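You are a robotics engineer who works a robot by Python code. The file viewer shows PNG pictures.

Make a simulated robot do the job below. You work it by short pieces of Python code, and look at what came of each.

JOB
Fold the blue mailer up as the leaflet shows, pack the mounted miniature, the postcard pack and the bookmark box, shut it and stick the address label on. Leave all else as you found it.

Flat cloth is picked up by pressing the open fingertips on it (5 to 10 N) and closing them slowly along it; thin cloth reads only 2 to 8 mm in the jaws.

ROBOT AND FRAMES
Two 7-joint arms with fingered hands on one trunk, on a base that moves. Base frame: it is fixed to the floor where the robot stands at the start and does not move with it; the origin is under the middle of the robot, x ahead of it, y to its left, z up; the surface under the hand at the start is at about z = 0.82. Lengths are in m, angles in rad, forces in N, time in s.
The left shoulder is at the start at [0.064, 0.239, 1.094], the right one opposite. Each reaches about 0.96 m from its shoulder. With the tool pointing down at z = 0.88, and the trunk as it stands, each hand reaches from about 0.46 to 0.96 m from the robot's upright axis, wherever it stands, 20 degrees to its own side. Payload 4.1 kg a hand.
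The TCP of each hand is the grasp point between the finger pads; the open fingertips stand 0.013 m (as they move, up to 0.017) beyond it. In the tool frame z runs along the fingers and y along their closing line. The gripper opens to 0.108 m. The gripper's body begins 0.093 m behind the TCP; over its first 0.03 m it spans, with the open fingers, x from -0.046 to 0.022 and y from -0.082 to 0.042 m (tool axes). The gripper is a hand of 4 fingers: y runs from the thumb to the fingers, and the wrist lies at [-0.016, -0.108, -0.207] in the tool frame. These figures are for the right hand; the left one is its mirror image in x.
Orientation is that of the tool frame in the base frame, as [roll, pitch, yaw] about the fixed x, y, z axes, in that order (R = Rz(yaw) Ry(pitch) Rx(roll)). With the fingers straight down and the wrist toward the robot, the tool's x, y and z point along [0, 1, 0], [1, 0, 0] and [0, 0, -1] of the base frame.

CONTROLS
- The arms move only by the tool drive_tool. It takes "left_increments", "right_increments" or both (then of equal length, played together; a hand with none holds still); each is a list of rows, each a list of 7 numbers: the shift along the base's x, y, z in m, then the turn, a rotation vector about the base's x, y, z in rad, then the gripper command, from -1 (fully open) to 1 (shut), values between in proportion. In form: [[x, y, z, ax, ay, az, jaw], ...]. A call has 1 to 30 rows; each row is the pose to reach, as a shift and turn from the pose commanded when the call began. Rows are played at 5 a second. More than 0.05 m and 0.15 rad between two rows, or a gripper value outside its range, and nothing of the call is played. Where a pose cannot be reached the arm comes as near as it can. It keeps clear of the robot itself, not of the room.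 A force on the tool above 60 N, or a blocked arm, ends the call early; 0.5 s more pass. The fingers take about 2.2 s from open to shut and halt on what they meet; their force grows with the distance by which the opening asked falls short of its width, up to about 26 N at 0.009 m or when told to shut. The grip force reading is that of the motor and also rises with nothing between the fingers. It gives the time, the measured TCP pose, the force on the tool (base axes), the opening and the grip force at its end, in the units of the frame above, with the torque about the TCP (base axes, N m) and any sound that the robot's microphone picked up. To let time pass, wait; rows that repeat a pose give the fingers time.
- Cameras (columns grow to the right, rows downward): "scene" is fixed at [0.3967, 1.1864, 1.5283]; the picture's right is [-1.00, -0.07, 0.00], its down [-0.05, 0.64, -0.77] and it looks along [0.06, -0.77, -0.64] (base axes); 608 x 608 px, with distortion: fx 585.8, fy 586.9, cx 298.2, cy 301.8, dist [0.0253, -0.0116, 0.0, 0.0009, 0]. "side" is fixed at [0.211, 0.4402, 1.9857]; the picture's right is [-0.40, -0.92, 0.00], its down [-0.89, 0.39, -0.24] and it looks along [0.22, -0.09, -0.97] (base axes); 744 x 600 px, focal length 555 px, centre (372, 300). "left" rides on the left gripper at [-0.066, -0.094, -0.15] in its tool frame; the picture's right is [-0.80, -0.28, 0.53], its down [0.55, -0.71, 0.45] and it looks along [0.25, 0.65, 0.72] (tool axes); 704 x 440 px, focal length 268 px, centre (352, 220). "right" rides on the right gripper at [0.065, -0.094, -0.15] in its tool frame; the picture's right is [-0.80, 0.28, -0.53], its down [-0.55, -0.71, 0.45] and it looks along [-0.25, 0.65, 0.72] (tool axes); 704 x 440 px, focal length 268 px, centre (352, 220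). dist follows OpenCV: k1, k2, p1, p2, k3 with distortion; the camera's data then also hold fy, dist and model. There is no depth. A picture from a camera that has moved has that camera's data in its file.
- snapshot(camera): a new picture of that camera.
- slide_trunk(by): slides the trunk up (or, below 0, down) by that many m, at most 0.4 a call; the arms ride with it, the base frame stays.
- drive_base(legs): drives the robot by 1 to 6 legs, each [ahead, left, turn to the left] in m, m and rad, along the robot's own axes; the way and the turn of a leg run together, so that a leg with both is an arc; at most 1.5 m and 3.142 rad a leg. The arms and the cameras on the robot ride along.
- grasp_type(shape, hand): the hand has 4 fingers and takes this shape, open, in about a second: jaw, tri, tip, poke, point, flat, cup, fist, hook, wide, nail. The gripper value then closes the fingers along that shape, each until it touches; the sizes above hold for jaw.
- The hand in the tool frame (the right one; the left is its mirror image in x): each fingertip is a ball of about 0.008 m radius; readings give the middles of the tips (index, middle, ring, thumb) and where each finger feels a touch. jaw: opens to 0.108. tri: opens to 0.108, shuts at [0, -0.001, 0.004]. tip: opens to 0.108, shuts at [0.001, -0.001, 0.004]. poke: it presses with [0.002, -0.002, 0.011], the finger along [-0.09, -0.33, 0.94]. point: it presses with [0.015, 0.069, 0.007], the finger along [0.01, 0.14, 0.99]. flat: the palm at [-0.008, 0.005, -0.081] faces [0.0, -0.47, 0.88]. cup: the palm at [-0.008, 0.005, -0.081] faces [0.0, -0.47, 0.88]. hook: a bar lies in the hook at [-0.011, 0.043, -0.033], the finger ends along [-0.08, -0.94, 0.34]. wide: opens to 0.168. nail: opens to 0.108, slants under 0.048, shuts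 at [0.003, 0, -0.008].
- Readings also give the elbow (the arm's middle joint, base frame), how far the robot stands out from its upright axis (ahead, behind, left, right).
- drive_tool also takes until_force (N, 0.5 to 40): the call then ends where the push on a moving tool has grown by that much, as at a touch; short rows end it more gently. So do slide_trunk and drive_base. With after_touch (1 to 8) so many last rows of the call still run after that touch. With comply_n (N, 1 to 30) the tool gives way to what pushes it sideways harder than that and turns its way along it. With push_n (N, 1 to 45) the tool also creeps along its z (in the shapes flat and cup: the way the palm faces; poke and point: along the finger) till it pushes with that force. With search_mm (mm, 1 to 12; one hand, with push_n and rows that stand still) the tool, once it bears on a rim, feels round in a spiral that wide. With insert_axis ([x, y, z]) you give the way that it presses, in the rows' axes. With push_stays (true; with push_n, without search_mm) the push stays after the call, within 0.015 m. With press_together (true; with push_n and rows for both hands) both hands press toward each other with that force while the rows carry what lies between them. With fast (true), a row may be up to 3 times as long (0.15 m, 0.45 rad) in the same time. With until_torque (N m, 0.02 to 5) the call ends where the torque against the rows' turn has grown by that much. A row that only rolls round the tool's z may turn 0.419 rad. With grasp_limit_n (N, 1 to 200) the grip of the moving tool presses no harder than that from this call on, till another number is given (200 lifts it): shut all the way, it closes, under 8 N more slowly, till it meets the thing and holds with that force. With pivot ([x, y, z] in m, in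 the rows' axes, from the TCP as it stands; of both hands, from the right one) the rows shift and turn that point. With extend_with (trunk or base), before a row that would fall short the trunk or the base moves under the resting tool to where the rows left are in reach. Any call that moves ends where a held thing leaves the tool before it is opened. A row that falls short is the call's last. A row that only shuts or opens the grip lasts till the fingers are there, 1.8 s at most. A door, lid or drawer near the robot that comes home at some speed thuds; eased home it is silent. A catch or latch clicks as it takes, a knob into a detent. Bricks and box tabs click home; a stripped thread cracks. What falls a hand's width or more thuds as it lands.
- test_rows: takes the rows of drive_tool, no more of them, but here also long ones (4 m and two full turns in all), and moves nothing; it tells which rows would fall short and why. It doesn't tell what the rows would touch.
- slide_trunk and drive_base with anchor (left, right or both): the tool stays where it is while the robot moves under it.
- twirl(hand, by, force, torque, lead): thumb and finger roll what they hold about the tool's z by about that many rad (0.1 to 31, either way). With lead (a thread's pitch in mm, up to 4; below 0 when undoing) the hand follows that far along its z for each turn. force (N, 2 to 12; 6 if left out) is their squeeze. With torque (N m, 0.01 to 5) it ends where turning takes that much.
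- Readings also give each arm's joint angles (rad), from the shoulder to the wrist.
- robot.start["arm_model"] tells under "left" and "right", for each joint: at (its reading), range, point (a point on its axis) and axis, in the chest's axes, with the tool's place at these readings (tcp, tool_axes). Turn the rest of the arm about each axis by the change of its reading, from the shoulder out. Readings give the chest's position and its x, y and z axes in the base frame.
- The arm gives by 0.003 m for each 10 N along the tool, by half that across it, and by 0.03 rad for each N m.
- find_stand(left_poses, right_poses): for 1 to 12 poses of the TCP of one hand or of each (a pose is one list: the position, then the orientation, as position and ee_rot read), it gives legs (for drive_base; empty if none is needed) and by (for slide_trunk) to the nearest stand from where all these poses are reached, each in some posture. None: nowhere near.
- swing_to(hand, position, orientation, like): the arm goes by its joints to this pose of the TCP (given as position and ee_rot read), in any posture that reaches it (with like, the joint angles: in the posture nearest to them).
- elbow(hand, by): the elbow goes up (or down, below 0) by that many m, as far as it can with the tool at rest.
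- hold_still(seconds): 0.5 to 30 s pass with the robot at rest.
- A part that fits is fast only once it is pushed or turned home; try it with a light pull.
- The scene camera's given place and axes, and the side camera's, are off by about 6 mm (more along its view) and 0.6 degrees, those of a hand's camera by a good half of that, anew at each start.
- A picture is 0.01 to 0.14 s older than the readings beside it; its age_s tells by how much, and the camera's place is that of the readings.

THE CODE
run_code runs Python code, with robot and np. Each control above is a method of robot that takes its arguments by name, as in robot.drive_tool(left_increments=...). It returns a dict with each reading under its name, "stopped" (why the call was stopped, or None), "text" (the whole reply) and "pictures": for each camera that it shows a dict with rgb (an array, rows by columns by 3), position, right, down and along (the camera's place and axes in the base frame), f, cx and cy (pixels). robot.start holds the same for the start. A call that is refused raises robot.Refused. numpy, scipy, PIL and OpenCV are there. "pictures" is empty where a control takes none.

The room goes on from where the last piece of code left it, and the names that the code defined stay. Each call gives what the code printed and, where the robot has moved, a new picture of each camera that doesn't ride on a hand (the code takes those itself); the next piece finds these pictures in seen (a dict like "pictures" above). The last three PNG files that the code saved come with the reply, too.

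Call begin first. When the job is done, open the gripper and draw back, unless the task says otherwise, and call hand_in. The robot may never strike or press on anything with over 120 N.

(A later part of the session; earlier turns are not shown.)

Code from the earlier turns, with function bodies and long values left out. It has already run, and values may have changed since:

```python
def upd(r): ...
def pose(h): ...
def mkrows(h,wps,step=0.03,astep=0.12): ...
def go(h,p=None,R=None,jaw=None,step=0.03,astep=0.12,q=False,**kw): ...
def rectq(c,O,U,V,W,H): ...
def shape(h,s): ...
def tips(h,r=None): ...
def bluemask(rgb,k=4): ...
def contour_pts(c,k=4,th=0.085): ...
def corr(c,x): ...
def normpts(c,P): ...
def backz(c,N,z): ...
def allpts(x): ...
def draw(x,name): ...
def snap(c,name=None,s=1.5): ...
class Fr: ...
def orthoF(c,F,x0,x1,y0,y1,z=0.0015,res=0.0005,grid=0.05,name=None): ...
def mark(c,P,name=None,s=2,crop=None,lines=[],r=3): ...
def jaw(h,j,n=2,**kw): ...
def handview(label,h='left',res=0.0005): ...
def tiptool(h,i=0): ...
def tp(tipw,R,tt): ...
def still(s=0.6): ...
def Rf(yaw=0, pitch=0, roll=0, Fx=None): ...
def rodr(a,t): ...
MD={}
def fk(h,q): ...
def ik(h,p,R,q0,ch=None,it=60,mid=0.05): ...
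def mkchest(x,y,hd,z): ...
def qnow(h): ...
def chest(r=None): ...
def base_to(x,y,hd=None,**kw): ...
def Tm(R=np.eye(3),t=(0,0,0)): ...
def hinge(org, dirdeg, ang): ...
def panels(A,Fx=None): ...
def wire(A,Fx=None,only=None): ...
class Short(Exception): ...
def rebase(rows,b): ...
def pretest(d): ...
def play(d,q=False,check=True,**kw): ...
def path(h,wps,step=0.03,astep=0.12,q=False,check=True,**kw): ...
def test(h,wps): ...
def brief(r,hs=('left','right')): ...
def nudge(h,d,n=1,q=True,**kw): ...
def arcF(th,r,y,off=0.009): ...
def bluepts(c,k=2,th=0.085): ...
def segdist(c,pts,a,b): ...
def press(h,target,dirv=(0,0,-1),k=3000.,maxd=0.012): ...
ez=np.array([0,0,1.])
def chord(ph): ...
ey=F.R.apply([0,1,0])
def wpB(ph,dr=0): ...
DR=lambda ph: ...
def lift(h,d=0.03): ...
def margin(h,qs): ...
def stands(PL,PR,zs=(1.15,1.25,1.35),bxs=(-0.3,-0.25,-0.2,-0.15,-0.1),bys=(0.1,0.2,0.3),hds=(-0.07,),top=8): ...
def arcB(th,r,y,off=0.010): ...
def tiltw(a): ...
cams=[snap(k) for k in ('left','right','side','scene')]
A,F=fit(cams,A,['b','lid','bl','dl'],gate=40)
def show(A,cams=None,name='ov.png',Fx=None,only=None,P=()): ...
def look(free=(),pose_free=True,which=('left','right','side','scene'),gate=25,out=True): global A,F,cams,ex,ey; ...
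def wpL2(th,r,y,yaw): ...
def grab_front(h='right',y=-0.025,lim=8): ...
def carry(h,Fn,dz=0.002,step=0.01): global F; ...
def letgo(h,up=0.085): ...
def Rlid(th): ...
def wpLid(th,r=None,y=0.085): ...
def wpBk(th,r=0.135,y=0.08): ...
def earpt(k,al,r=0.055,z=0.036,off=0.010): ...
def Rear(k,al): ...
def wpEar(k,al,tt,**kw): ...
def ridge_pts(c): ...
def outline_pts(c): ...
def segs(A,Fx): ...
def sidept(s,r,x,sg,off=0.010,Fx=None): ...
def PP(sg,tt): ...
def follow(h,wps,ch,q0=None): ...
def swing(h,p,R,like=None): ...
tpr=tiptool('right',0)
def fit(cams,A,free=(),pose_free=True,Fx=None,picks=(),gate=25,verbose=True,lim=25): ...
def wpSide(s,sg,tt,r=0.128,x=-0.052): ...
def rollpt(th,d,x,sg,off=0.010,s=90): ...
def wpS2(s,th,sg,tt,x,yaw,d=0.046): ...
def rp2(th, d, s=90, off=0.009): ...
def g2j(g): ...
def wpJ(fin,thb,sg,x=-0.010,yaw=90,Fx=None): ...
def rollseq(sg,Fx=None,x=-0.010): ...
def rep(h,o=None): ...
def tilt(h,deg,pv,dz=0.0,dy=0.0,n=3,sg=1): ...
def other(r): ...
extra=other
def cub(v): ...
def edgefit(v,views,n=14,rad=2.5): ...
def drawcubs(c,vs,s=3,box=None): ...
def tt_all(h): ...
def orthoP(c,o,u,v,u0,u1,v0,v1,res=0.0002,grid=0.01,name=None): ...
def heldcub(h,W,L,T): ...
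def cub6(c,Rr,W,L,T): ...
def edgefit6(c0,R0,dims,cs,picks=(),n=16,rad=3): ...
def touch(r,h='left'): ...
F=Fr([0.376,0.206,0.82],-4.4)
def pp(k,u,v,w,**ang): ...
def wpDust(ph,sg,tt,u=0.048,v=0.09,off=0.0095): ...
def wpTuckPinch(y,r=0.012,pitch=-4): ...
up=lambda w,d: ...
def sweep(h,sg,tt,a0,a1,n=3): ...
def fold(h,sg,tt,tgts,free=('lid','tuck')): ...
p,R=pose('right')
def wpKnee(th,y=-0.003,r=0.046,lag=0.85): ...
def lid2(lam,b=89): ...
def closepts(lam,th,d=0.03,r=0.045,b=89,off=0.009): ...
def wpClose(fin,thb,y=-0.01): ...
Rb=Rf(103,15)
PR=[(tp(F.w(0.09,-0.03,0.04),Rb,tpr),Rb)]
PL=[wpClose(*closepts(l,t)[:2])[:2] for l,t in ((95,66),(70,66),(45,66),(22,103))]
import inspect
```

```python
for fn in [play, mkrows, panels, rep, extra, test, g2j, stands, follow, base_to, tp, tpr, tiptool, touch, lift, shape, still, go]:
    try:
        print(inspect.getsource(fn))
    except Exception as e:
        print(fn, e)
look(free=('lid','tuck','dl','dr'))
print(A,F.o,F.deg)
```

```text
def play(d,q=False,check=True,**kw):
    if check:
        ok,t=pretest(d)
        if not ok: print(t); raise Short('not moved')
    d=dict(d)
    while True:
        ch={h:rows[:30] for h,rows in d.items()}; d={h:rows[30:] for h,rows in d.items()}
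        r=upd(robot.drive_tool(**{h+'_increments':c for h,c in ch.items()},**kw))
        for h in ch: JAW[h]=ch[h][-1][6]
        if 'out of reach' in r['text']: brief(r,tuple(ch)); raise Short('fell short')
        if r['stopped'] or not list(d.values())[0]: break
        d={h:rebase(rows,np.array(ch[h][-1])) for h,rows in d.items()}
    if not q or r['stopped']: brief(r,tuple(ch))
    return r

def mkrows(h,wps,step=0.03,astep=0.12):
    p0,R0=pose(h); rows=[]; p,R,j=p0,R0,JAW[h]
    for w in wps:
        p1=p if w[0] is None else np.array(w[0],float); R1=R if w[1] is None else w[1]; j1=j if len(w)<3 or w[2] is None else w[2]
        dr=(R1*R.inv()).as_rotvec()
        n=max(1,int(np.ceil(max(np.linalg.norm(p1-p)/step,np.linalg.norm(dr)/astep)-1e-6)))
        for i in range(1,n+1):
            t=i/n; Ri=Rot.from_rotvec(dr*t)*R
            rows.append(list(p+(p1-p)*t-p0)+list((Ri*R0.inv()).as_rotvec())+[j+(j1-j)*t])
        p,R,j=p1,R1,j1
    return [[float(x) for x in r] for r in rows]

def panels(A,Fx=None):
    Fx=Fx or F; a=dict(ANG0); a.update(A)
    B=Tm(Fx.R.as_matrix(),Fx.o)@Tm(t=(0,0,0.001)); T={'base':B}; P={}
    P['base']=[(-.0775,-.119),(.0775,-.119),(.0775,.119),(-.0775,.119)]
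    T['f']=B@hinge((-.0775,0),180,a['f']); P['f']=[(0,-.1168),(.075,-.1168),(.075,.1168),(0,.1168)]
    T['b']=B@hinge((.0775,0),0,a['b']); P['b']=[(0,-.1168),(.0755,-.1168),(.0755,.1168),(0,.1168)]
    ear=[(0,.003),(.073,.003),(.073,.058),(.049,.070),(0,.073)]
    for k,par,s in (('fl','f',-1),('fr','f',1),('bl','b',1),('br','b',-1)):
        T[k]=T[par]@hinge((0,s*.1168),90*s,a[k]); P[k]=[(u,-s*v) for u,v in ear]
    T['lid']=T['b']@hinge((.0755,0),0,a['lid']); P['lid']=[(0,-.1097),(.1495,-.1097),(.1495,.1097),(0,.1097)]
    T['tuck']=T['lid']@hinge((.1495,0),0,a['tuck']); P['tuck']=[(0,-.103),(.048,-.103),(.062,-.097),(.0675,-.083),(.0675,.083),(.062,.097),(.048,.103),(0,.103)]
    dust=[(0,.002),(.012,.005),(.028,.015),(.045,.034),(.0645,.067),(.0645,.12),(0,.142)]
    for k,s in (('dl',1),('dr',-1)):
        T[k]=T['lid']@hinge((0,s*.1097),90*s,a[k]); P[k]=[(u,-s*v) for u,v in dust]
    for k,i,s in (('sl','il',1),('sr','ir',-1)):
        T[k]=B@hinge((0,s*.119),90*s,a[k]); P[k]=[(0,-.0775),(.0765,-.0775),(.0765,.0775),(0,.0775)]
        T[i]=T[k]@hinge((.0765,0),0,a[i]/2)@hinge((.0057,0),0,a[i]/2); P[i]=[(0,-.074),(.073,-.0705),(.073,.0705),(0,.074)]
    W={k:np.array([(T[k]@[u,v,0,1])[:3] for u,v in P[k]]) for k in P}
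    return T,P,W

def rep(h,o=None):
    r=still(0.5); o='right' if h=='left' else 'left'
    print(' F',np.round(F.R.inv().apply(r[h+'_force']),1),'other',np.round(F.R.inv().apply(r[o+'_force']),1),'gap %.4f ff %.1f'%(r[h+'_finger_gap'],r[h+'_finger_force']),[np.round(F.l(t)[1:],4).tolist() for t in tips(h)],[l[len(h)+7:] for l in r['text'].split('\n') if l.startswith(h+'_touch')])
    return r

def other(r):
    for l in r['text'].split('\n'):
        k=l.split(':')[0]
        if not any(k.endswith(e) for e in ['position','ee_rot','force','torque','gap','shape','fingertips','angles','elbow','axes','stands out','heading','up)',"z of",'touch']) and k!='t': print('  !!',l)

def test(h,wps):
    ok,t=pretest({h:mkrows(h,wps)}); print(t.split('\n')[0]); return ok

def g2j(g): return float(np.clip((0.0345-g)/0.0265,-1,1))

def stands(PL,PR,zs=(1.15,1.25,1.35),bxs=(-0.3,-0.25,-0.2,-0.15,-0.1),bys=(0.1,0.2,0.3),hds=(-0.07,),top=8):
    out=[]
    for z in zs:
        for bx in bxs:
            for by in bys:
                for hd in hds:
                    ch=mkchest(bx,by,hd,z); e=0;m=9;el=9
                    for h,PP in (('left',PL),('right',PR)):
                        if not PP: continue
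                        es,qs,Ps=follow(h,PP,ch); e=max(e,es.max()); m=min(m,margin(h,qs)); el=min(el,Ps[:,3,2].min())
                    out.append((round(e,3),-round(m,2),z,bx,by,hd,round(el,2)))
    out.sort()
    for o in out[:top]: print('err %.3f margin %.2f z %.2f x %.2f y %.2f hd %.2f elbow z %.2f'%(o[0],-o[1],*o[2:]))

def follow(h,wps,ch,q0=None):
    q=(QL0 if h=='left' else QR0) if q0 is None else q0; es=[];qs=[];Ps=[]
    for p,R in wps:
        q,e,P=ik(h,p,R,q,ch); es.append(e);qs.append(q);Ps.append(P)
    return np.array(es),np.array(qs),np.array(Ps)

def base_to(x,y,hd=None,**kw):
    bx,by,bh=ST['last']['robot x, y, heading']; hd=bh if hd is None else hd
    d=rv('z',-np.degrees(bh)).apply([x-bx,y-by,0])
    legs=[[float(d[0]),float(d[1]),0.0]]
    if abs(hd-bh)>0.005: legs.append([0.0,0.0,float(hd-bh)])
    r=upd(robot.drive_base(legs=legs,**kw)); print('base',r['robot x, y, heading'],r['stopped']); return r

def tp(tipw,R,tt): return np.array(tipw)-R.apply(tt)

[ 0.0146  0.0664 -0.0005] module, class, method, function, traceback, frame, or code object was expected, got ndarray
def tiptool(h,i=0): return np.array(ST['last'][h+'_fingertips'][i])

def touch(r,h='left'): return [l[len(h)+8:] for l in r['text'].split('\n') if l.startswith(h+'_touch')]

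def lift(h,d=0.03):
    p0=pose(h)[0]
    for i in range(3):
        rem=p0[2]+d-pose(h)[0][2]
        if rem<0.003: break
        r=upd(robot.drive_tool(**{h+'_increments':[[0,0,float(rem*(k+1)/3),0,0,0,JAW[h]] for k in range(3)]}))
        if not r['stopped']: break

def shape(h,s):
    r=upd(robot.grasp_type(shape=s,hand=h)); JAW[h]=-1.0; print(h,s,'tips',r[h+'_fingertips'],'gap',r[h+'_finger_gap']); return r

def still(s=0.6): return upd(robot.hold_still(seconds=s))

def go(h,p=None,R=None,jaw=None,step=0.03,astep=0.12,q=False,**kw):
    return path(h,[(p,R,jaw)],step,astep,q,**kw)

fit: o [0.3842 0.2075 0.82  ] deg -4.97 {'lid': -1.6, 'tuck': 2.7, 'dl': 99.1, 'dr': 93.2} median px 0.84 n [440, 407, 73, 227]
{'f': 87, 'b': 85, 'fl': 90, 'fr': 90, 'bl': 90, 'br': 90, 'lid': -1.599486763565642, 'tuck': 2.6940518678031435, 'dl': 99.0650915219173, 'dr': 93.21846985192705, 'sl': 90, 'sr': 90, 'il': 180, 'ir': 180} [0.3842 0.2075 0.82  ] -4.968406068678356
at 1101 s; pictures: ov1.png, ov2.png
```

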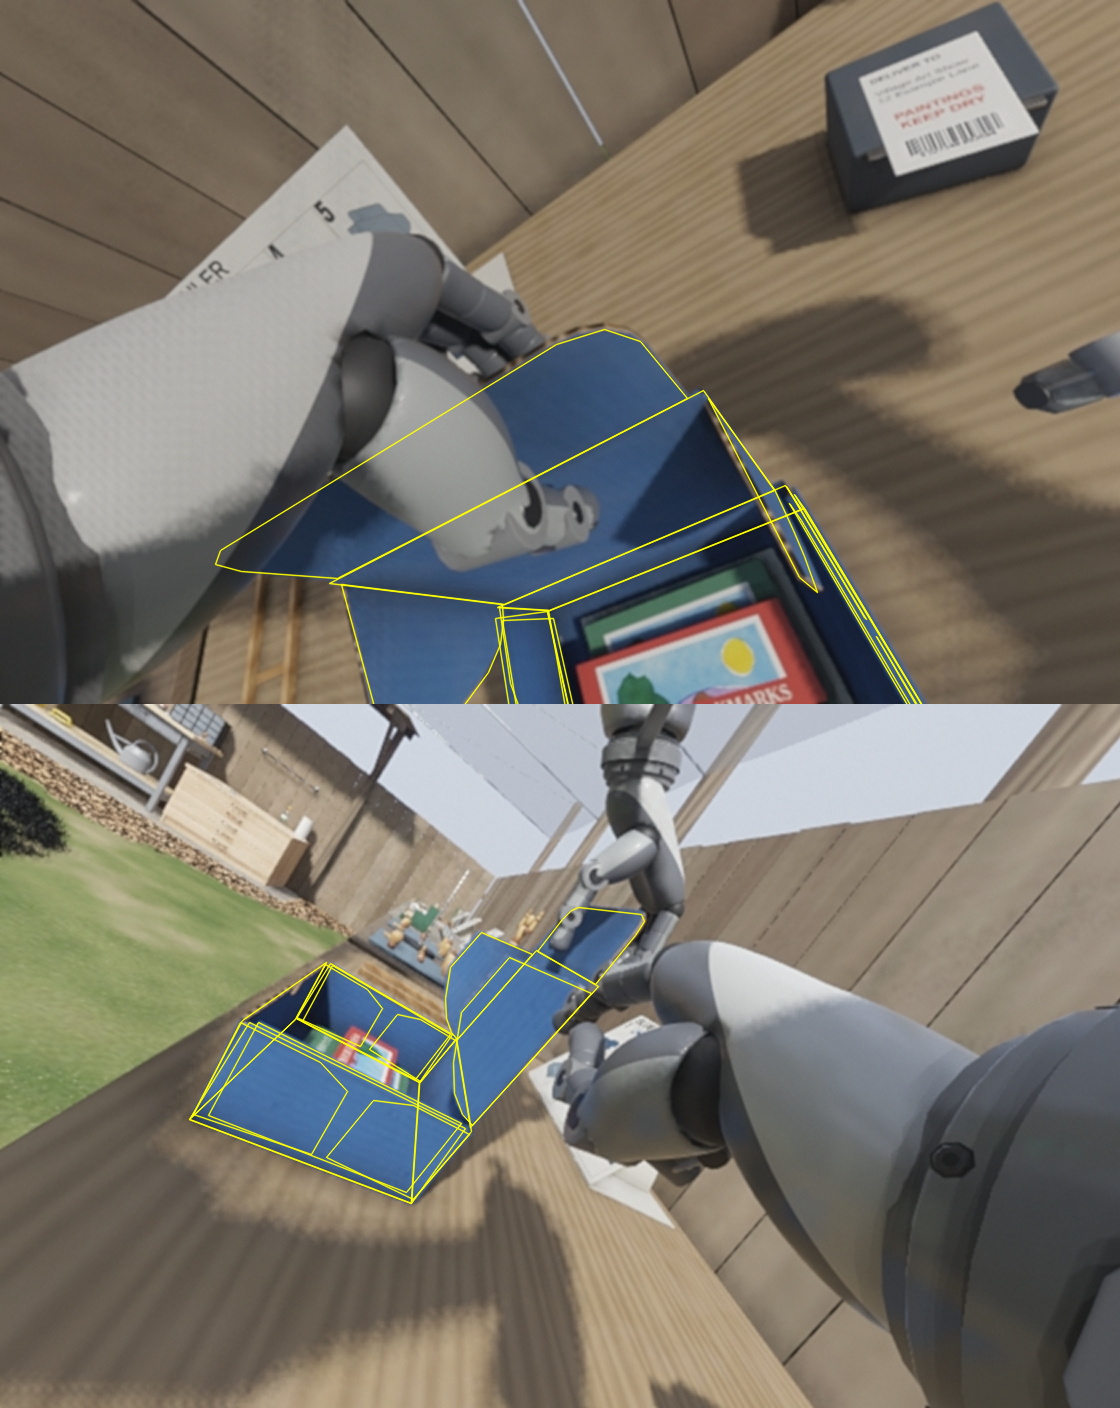

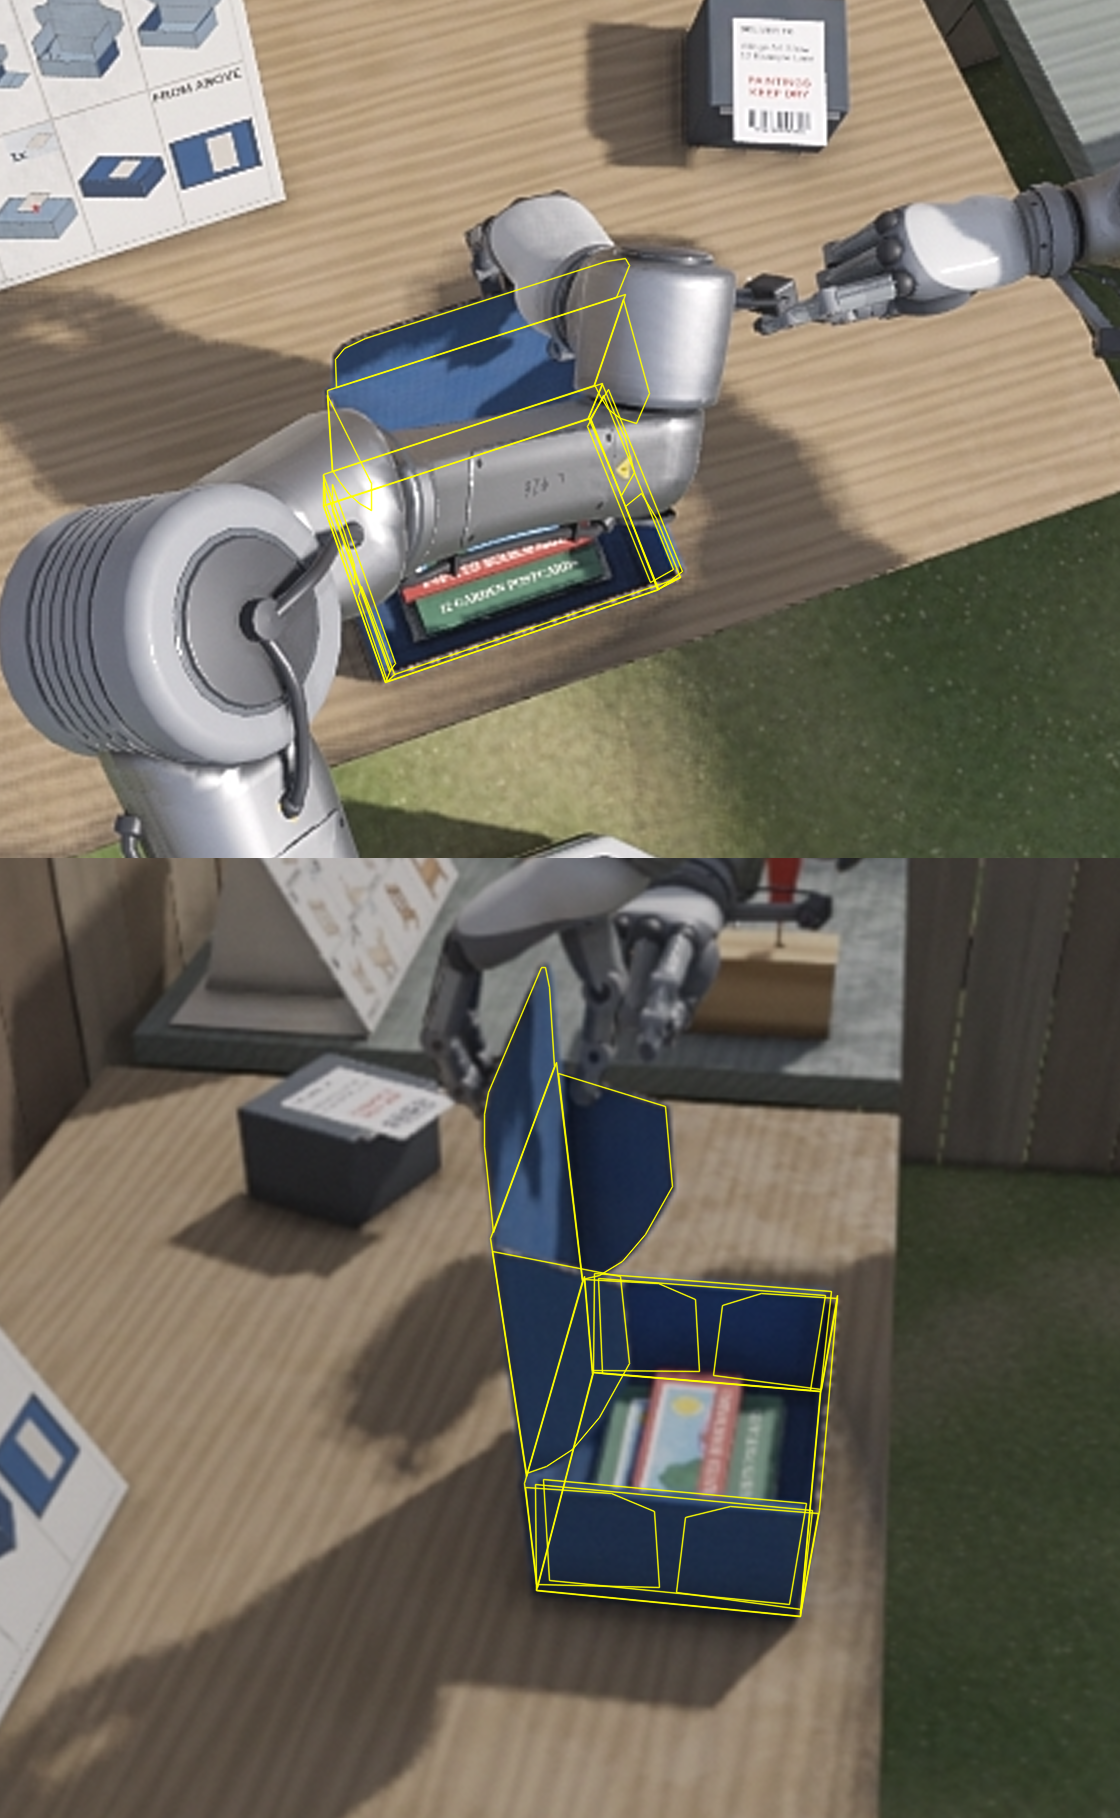

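```python
A['dl']=95.5; A['dr']=94.5
p,R=wpKnee(A['tuck'])
print(F.l(p), F.l(pose('left')[0]))
p0,R0=pose('left')
pm=F.w(F.l(p)[0],F.l(p0)[1],F.l(p)[2])
path('left',[(pm,R),(p,R)],step=0.015)
rep('left')
test('left',[wpKnee(t) for t in (15,30,45,60,75,90,105)])
```

```text
[ 0.1046 -0.003   0.2746] [ 0.1043 -0.0481  0.2389]
t=1102.7 stopped=None
 left pF=[ 0.1044 -0.0021  0.2776] F=[0.1, 0.2, -0.2] T=[-0.04, -0.01, 0.0] gap=0.0358 ff=0.1 q=[ 2.03  0.7  -1.97  2.01  1.17 -0.98  1.9 ]
 F [-0.2 -0.  -0.2] other [-0.6 -0.6 -0.4] gap 0.0358 ff 0.0 [[-0.0108, 0.2717], [0.0078, 0.2721], [0.0249, 0.2757], [-0.0007, 0.2751]] []
every row is in reach
at 1103 s; pictures: scene, side
```

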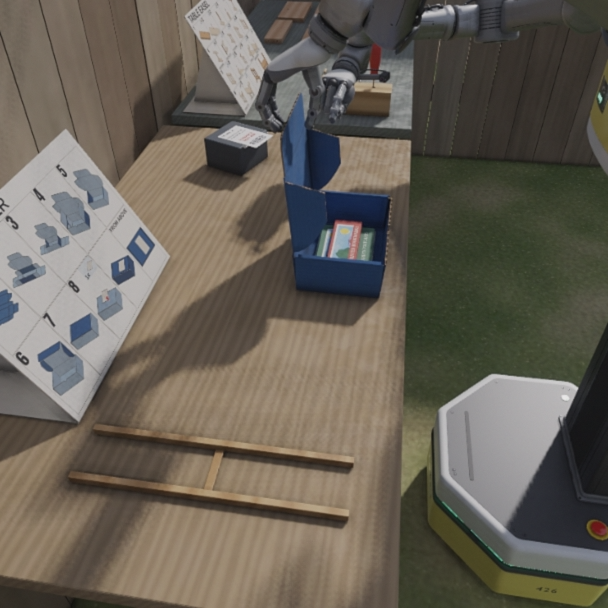

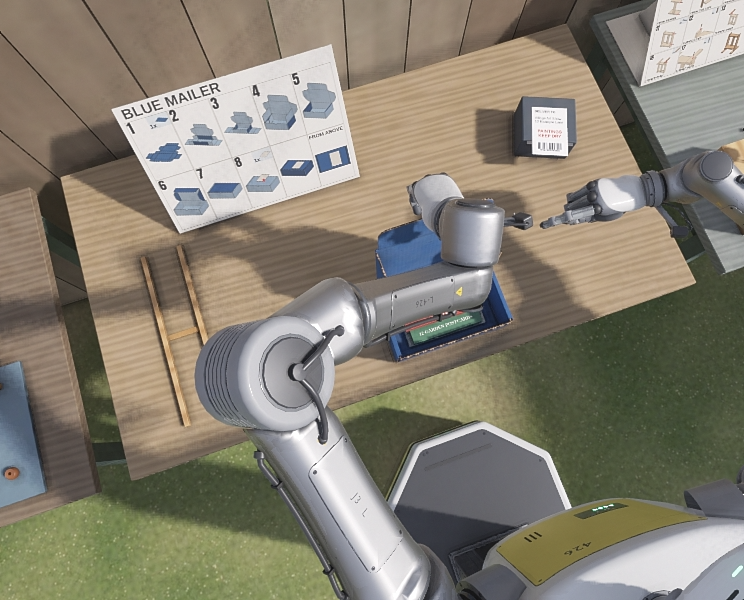

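```python
r=jaw('left',1.0,3); rep('left')
r=path('left',[wpKnee(t) for t in (10,20,30,40,50)],step=0.008,astep=0.08); extra(r)
rep('left')
A['tuck']=50
look(free=('lid','tuck'))
```

```text
F [-0.2  0.1  0.4] other [-0.7 -0.7  0.7] gap 0.0003 ff 25.2 [[-0.011, 0.2716], [0.0078, 0.2726], [0.0261, 0.2744], [-0.0026, 0.2742]] [' [[-0.009, -0.0011, 0.0054], [0.0103, -0.0006, 0.0035], [0.0288, -0.0009, -0.0001], [-0.0009, -0.0043, 0.0035]]']
t=1108.7 stopped=None
 left pF=[ 0.0651 -0.0039  0.2707] F=[-1.1, 3.3, 19.7] T=[0.12, -0.07, -0.09] gap=0.0003 ff=25.5 q=[ 1.86  0.58 -2.13  2.3   0.27 -1.68  2.48]
  | left_touch: [[-0.0104, -0.0002, 0.0049], [0.0114, 0.0005, 0.003], [0.0284, 0.0004, 0.0004], [-0.0013, -0.0027, 0.0032]]
 F [-1.8  2.2 15.4] other [-0.5  0.1  0.1] gap 0.0003 ff 26.3 [[-0.0145, 0.268], [0.0074, 0.2688], [0.0227, 0.2715], [-0.0049, 0.2617]] [' [[-0.0096, -0.0004, 0.0043], [0.0114, 0.0001, 0.0043], [0.0269, 0.0007, -0.0007], [-0.0012, -0.0029, 0.0035]]']
fit: o [0.3874 0.2057 0.82  ] deg -5.65 {'lid': 3.9, 'tuck': 34.3} median px 0.69 n [283, 412, 228, 252]
at 1109 s; pictures: scene, side, ov1.png, ov2.png
```

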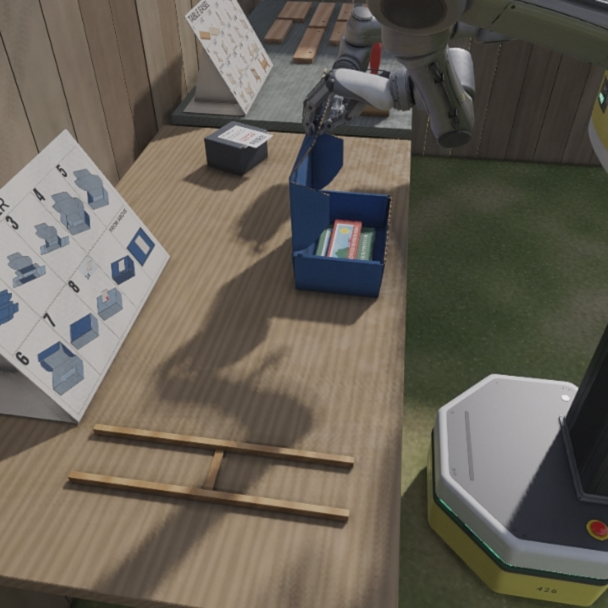

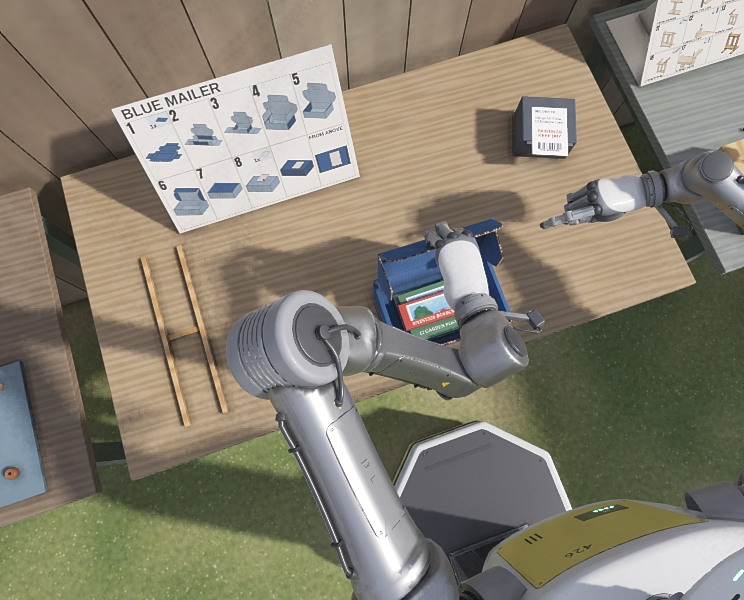

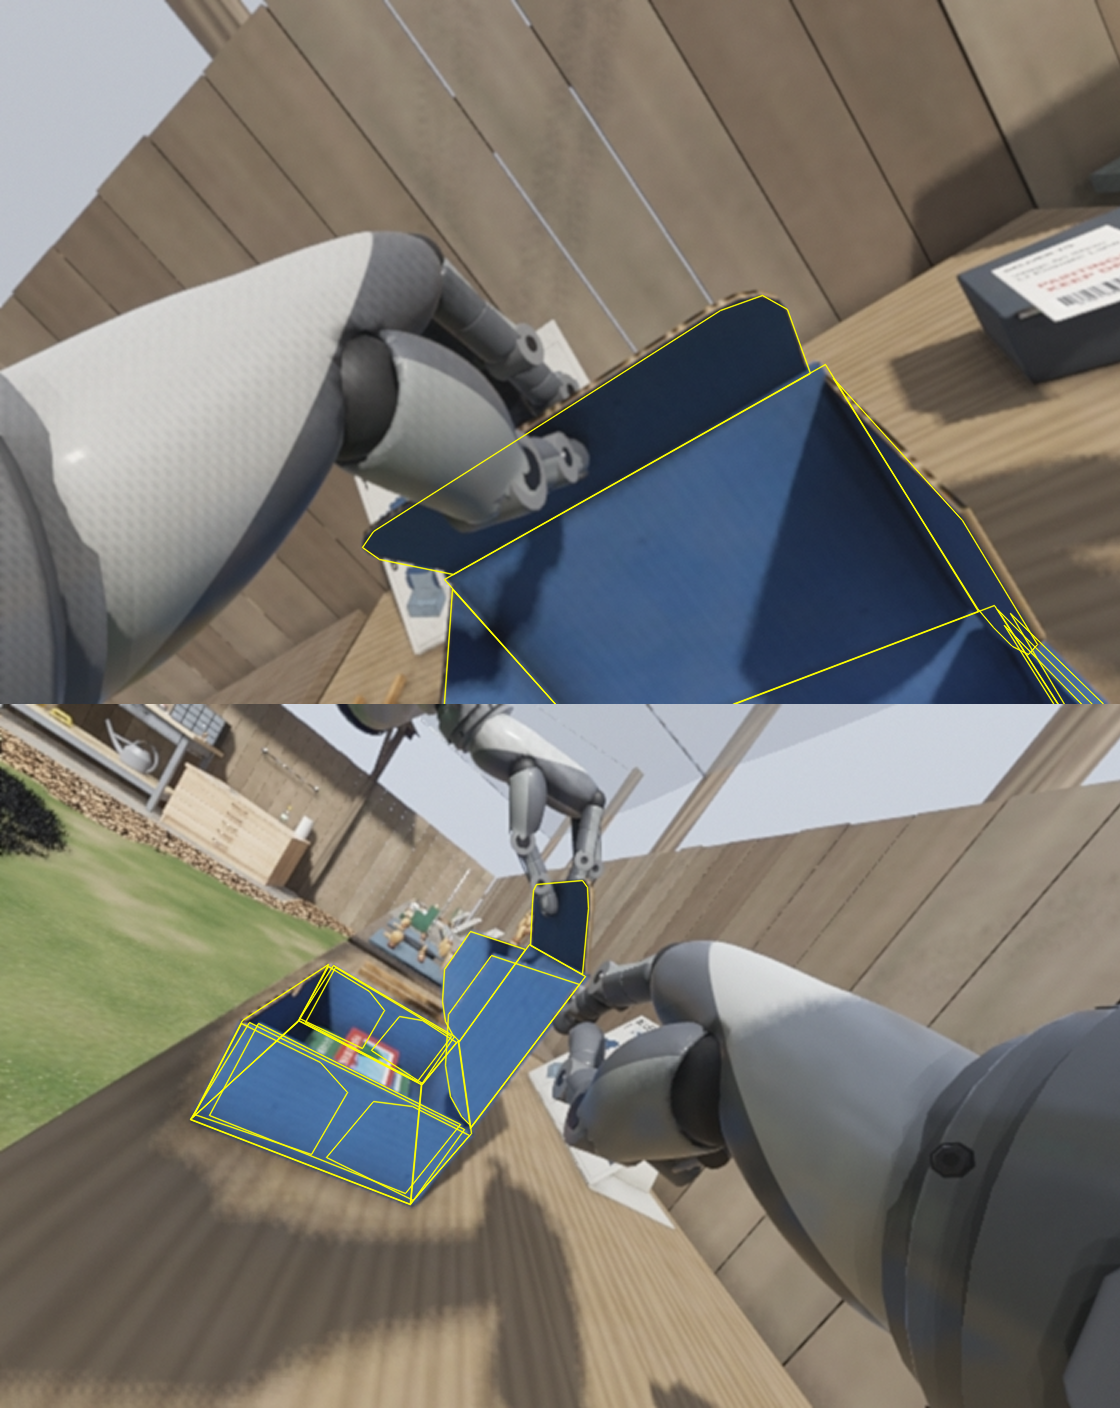

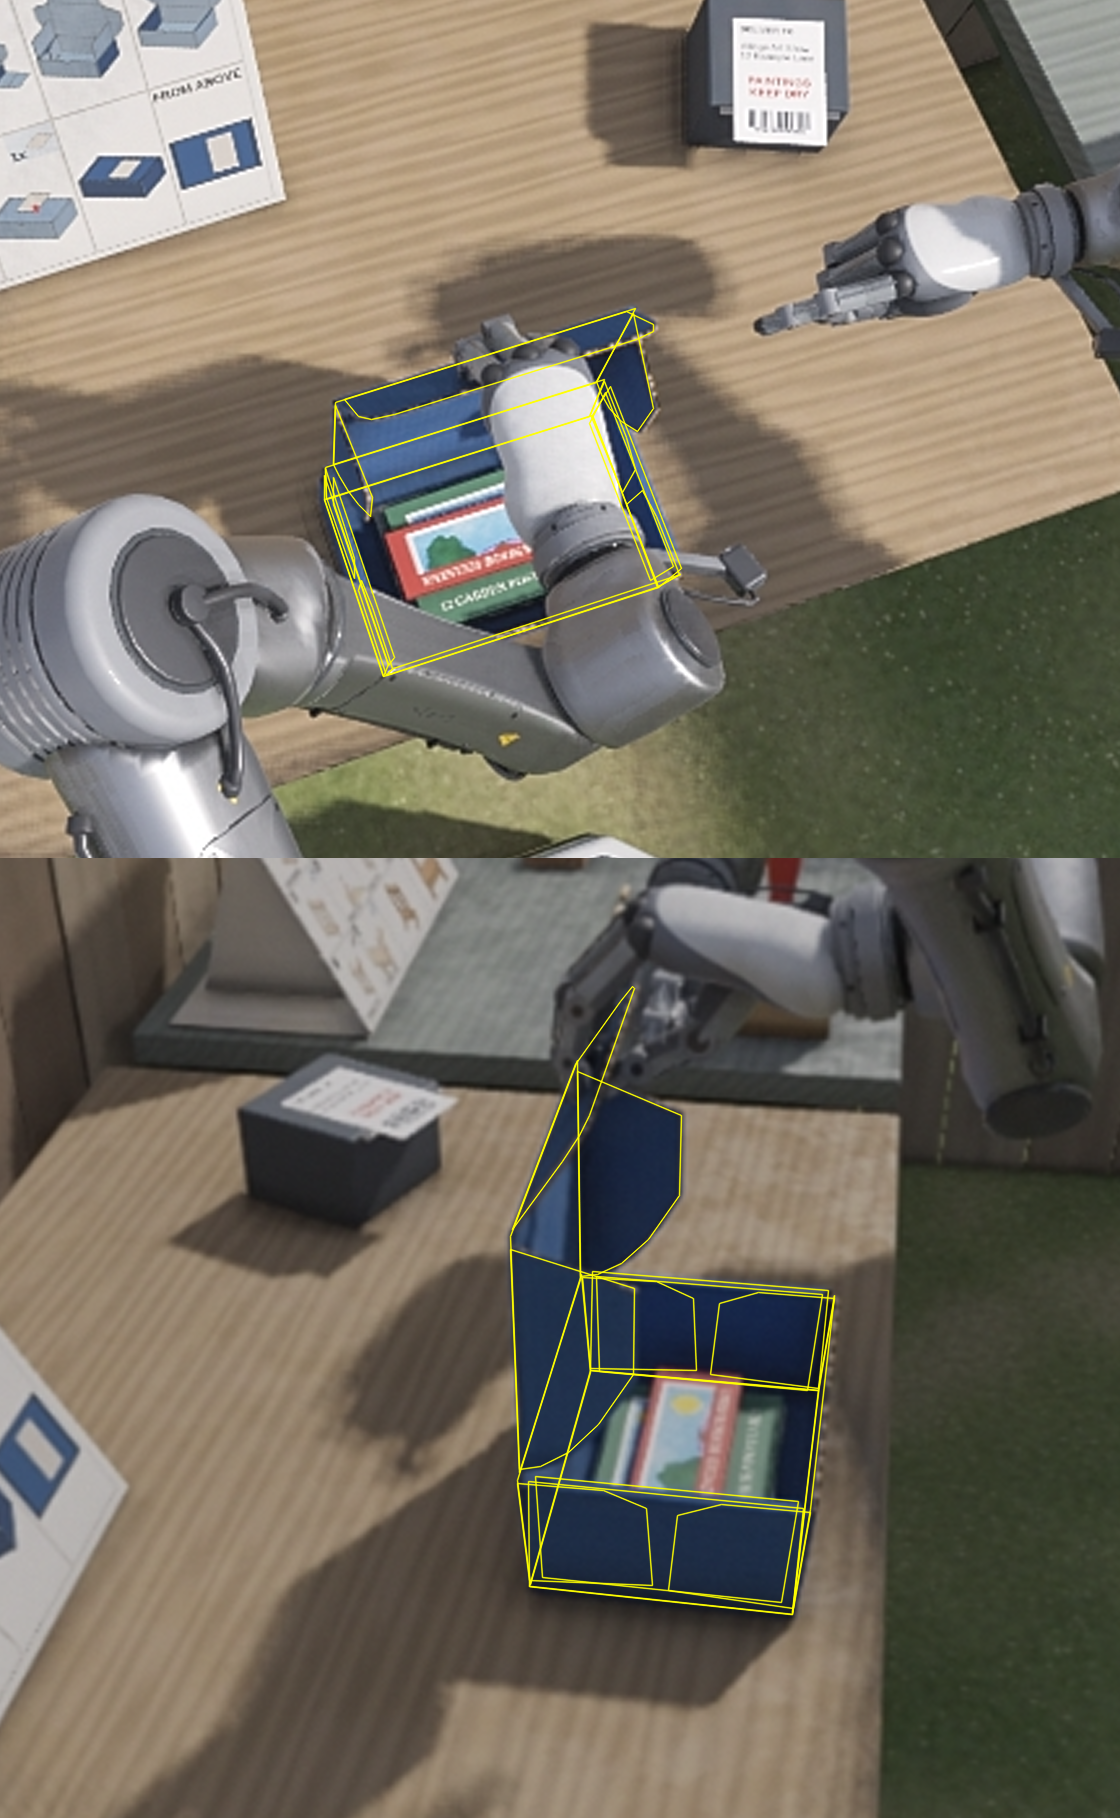

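```python
A['lid']=0.0
for t in (55,62,70,80):
    r=path('left',[wpKnee(t)],step=0.006,astep=0.07,q=True); extra(r)
    print(t,np.round(F.l(pose('left')[0]),4),np.round(F.l(wpKnee(t)[0]),4),np.round(F.R.inv().apply(r['left_force']),1))
rep('left')
A['tuck']=76
look(free=('lid','tuck'))
```

```text
55 [ 0.0614 -0.0011  0.2559] [ 0.0592 -0.003   0.2577] [-0.6  3.6 12.2]
62 [ 0.0543 -0.0032  0.2527] [ 0.0555 -0.003   0.2529] [-0.3  4.4 10.6]
70 [ 0.0501 -0.0035  0.2458] [ 0.0521 -0.003   0.2469] [ 0.1  1.9 11.7]
left hand would fall short: row 3 (row 3: joint 3, 6, 7 at its end (1 is at the shoulder); short by 0.005 m and 0.087 rad; another posture of the arm reaches the last pose; with extend_with the robot looks for a place from which the rows are in reach)
left fingertips at the last pose, as now bent (base frame): [[0.444, 0.188, 1.056], [0.445, 0.205, 1.056], [0.443, 0.225, 1.057], [0.437, 0.196, 1.044]]
Traceback (most recent call last):
  File "code140", line 3, in <module>
    r=path('left',[wpKnee(t)],step=0.006,astep=0.07,q=True); extra(r)
  File "code21", line 25, in path
    return play({h:mkrows(h,wps,step,astep)},q,check,**kw)
  File "code21", line 13, in play
    if not ok: print(t); raise Short('not moved')
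                         ^^^^^^^^^^^^^^^^^^^^^^^^
Short: not moved
at 1112 s; pictures: scene, side
```

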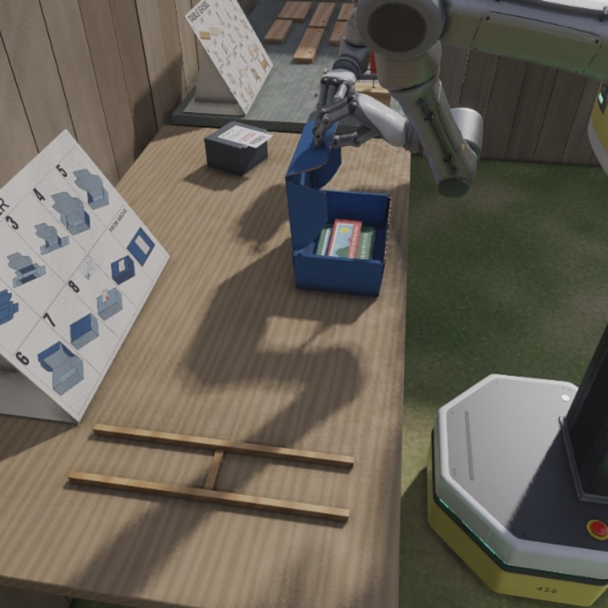

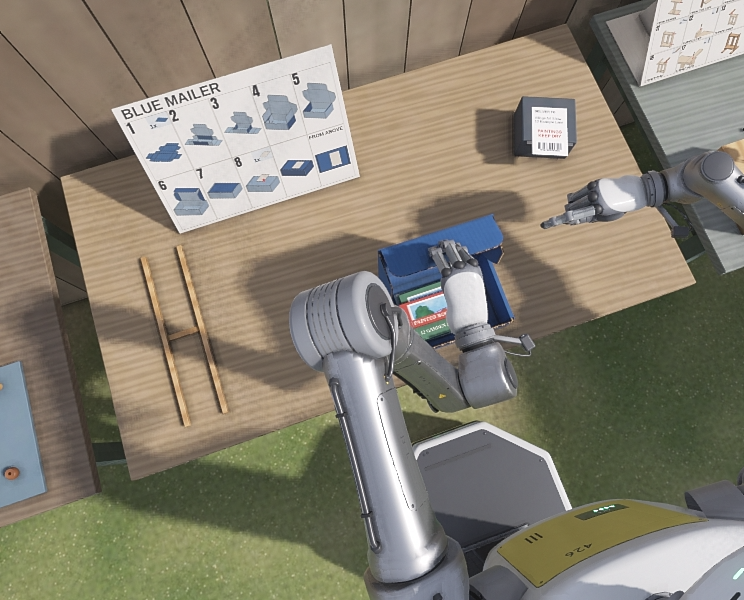

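```python
r=rep('left'); print(r['left_elbow'], r['left_joint_angles'] if 'left_joint_angles' in r else [k for k in r if 'angle' in k])
A['tuck']=66
look(free=('lid','tuck'))
```

```text
F [-0.7  1.3 11.1] other [0.1 0.3 0.3] gap 0.0003 ff 25.5 [[-0.0118, 0.2469], [0.0054, 0.248], [0.0239, 0.2495], [-0.0051, 0.2363]] [' [[-0.0076, 0.0007, 0.0058], [0.007, 0.0015, 0.0071], [0.0282, -0.0011, 0.0024], [-0.0012, -0.0038, 0.0007]]']
[0.3326, 0.4229, 1.35] ['left_joint angles', 'right_joint angles']
fit: o [0.3887 0.2024 0.82  ] deg -5.25 {'lid': 1.5, 'tuck': 74.6} median px 0.67 n [351, 413, 133, 231]
at 1113 s; pictures: scene, side, ov1.png, ov2.png
```

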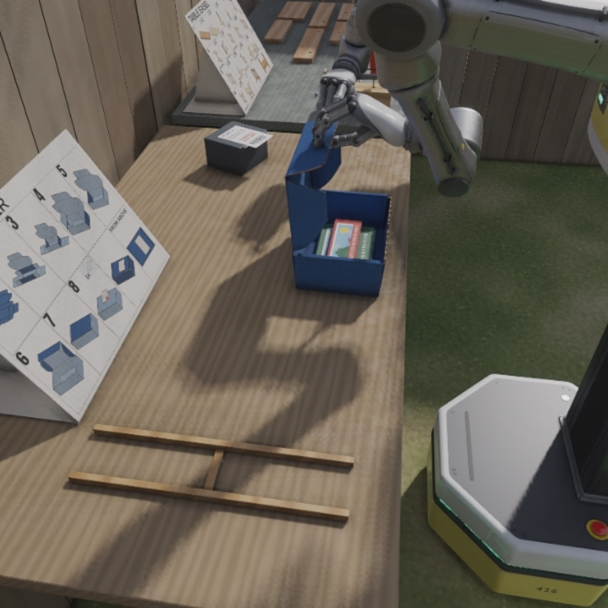

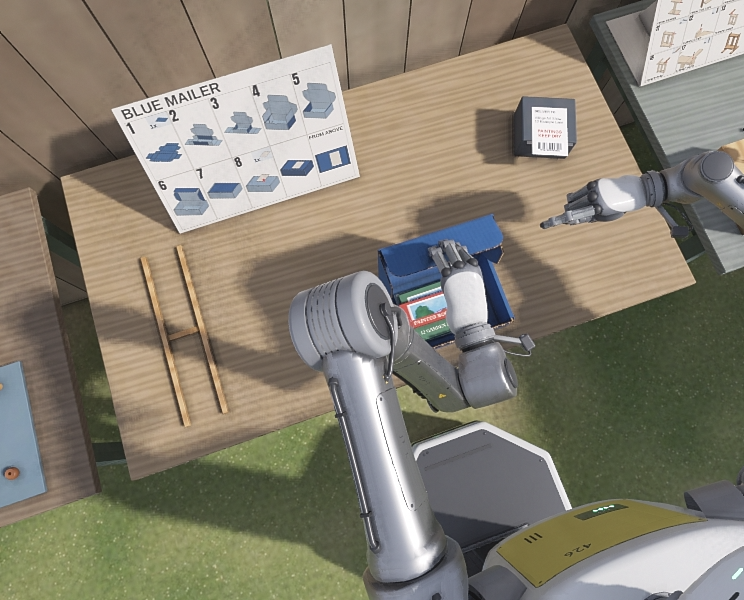

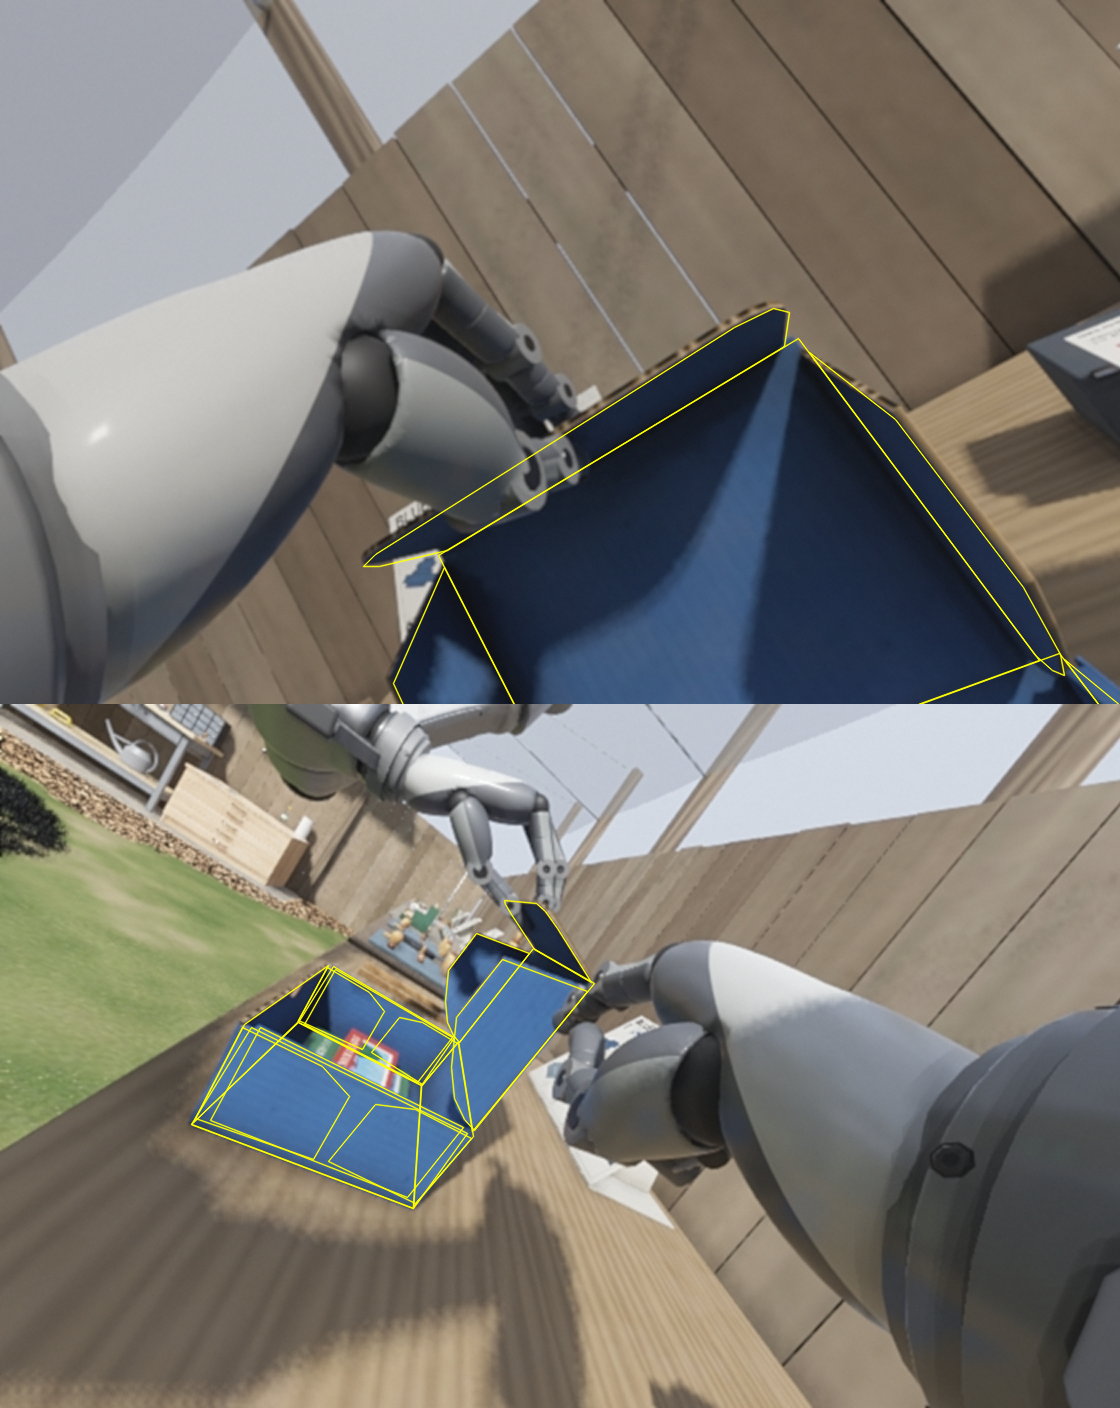

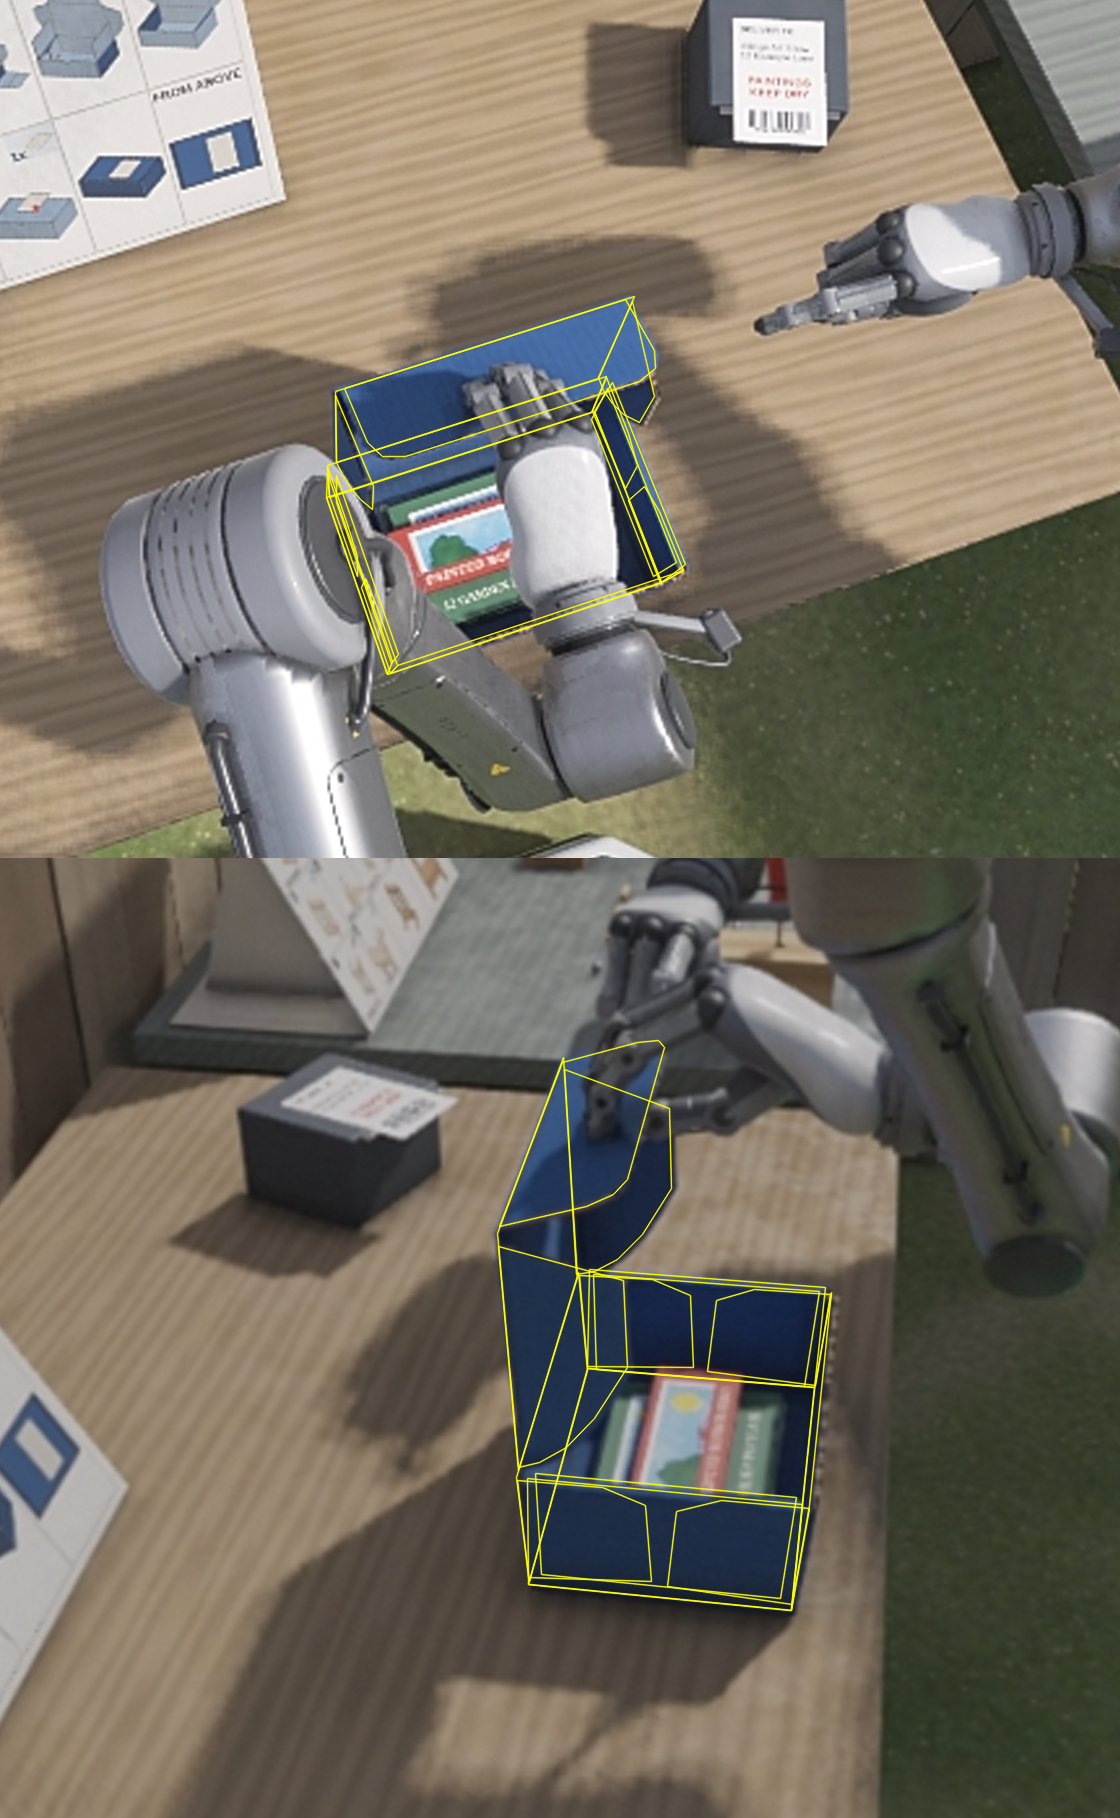

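```python
print(np.round(qnow('left'),2)); print(np.round(MD['left']['rng'],2).T)
r=upd(robot.elbow(hand='left',by=-0.12)); extra(r); print(r['left_elbow'],np.round(qnow('left'),2)); rep('left')
test('left',[wpKnee(t,lag=0.85) for t in (80,90,100,105)])
```

```text
[ 1.81  0.37 -2.34  2.23  0.09 -2.03  2.68]
[[-1.15 -0.4  -2.57  0.03 -2.86 -2.01 -3.  ]
 [ 2.97  2.57  2.57  2.51  2.86  2.01  3.  ]]
  !! left hand out of reach, approached as far as the arm can: row 1
[0.3336, 0.4231, 1.3484] [ 1.81  0.37 -2.34  2.23  0.09 -2.03  2.68]
 F [-0.6  2.   9.4] other [0.4 0.3 0.4] gap 0.0003 ff 26.0 [[-0.0088, 0.2467], [0.0098, 0.248], [0.0262, 0.25], [-0.0025, 0.2362]] [' [[-0.0083, 0.0015, 0.0064], [0.0102, 0.0015, 0.0057], [0.0264, -0.0016, 0.0025], [-0.0009, -0.0035, 0.0007]]']
left hand would fall short: row 2, 3, 4, 5, 6, 7 (row 2: joint 3, 6, 7 at its end (1 is at the shoulder); short by 0.006 m and 0.105 rad; another posture of the arm reaches the last pose; with extend_with the robot looks for a place from which the rows are in reach)
at 1114 s; pictures: scene, side
```

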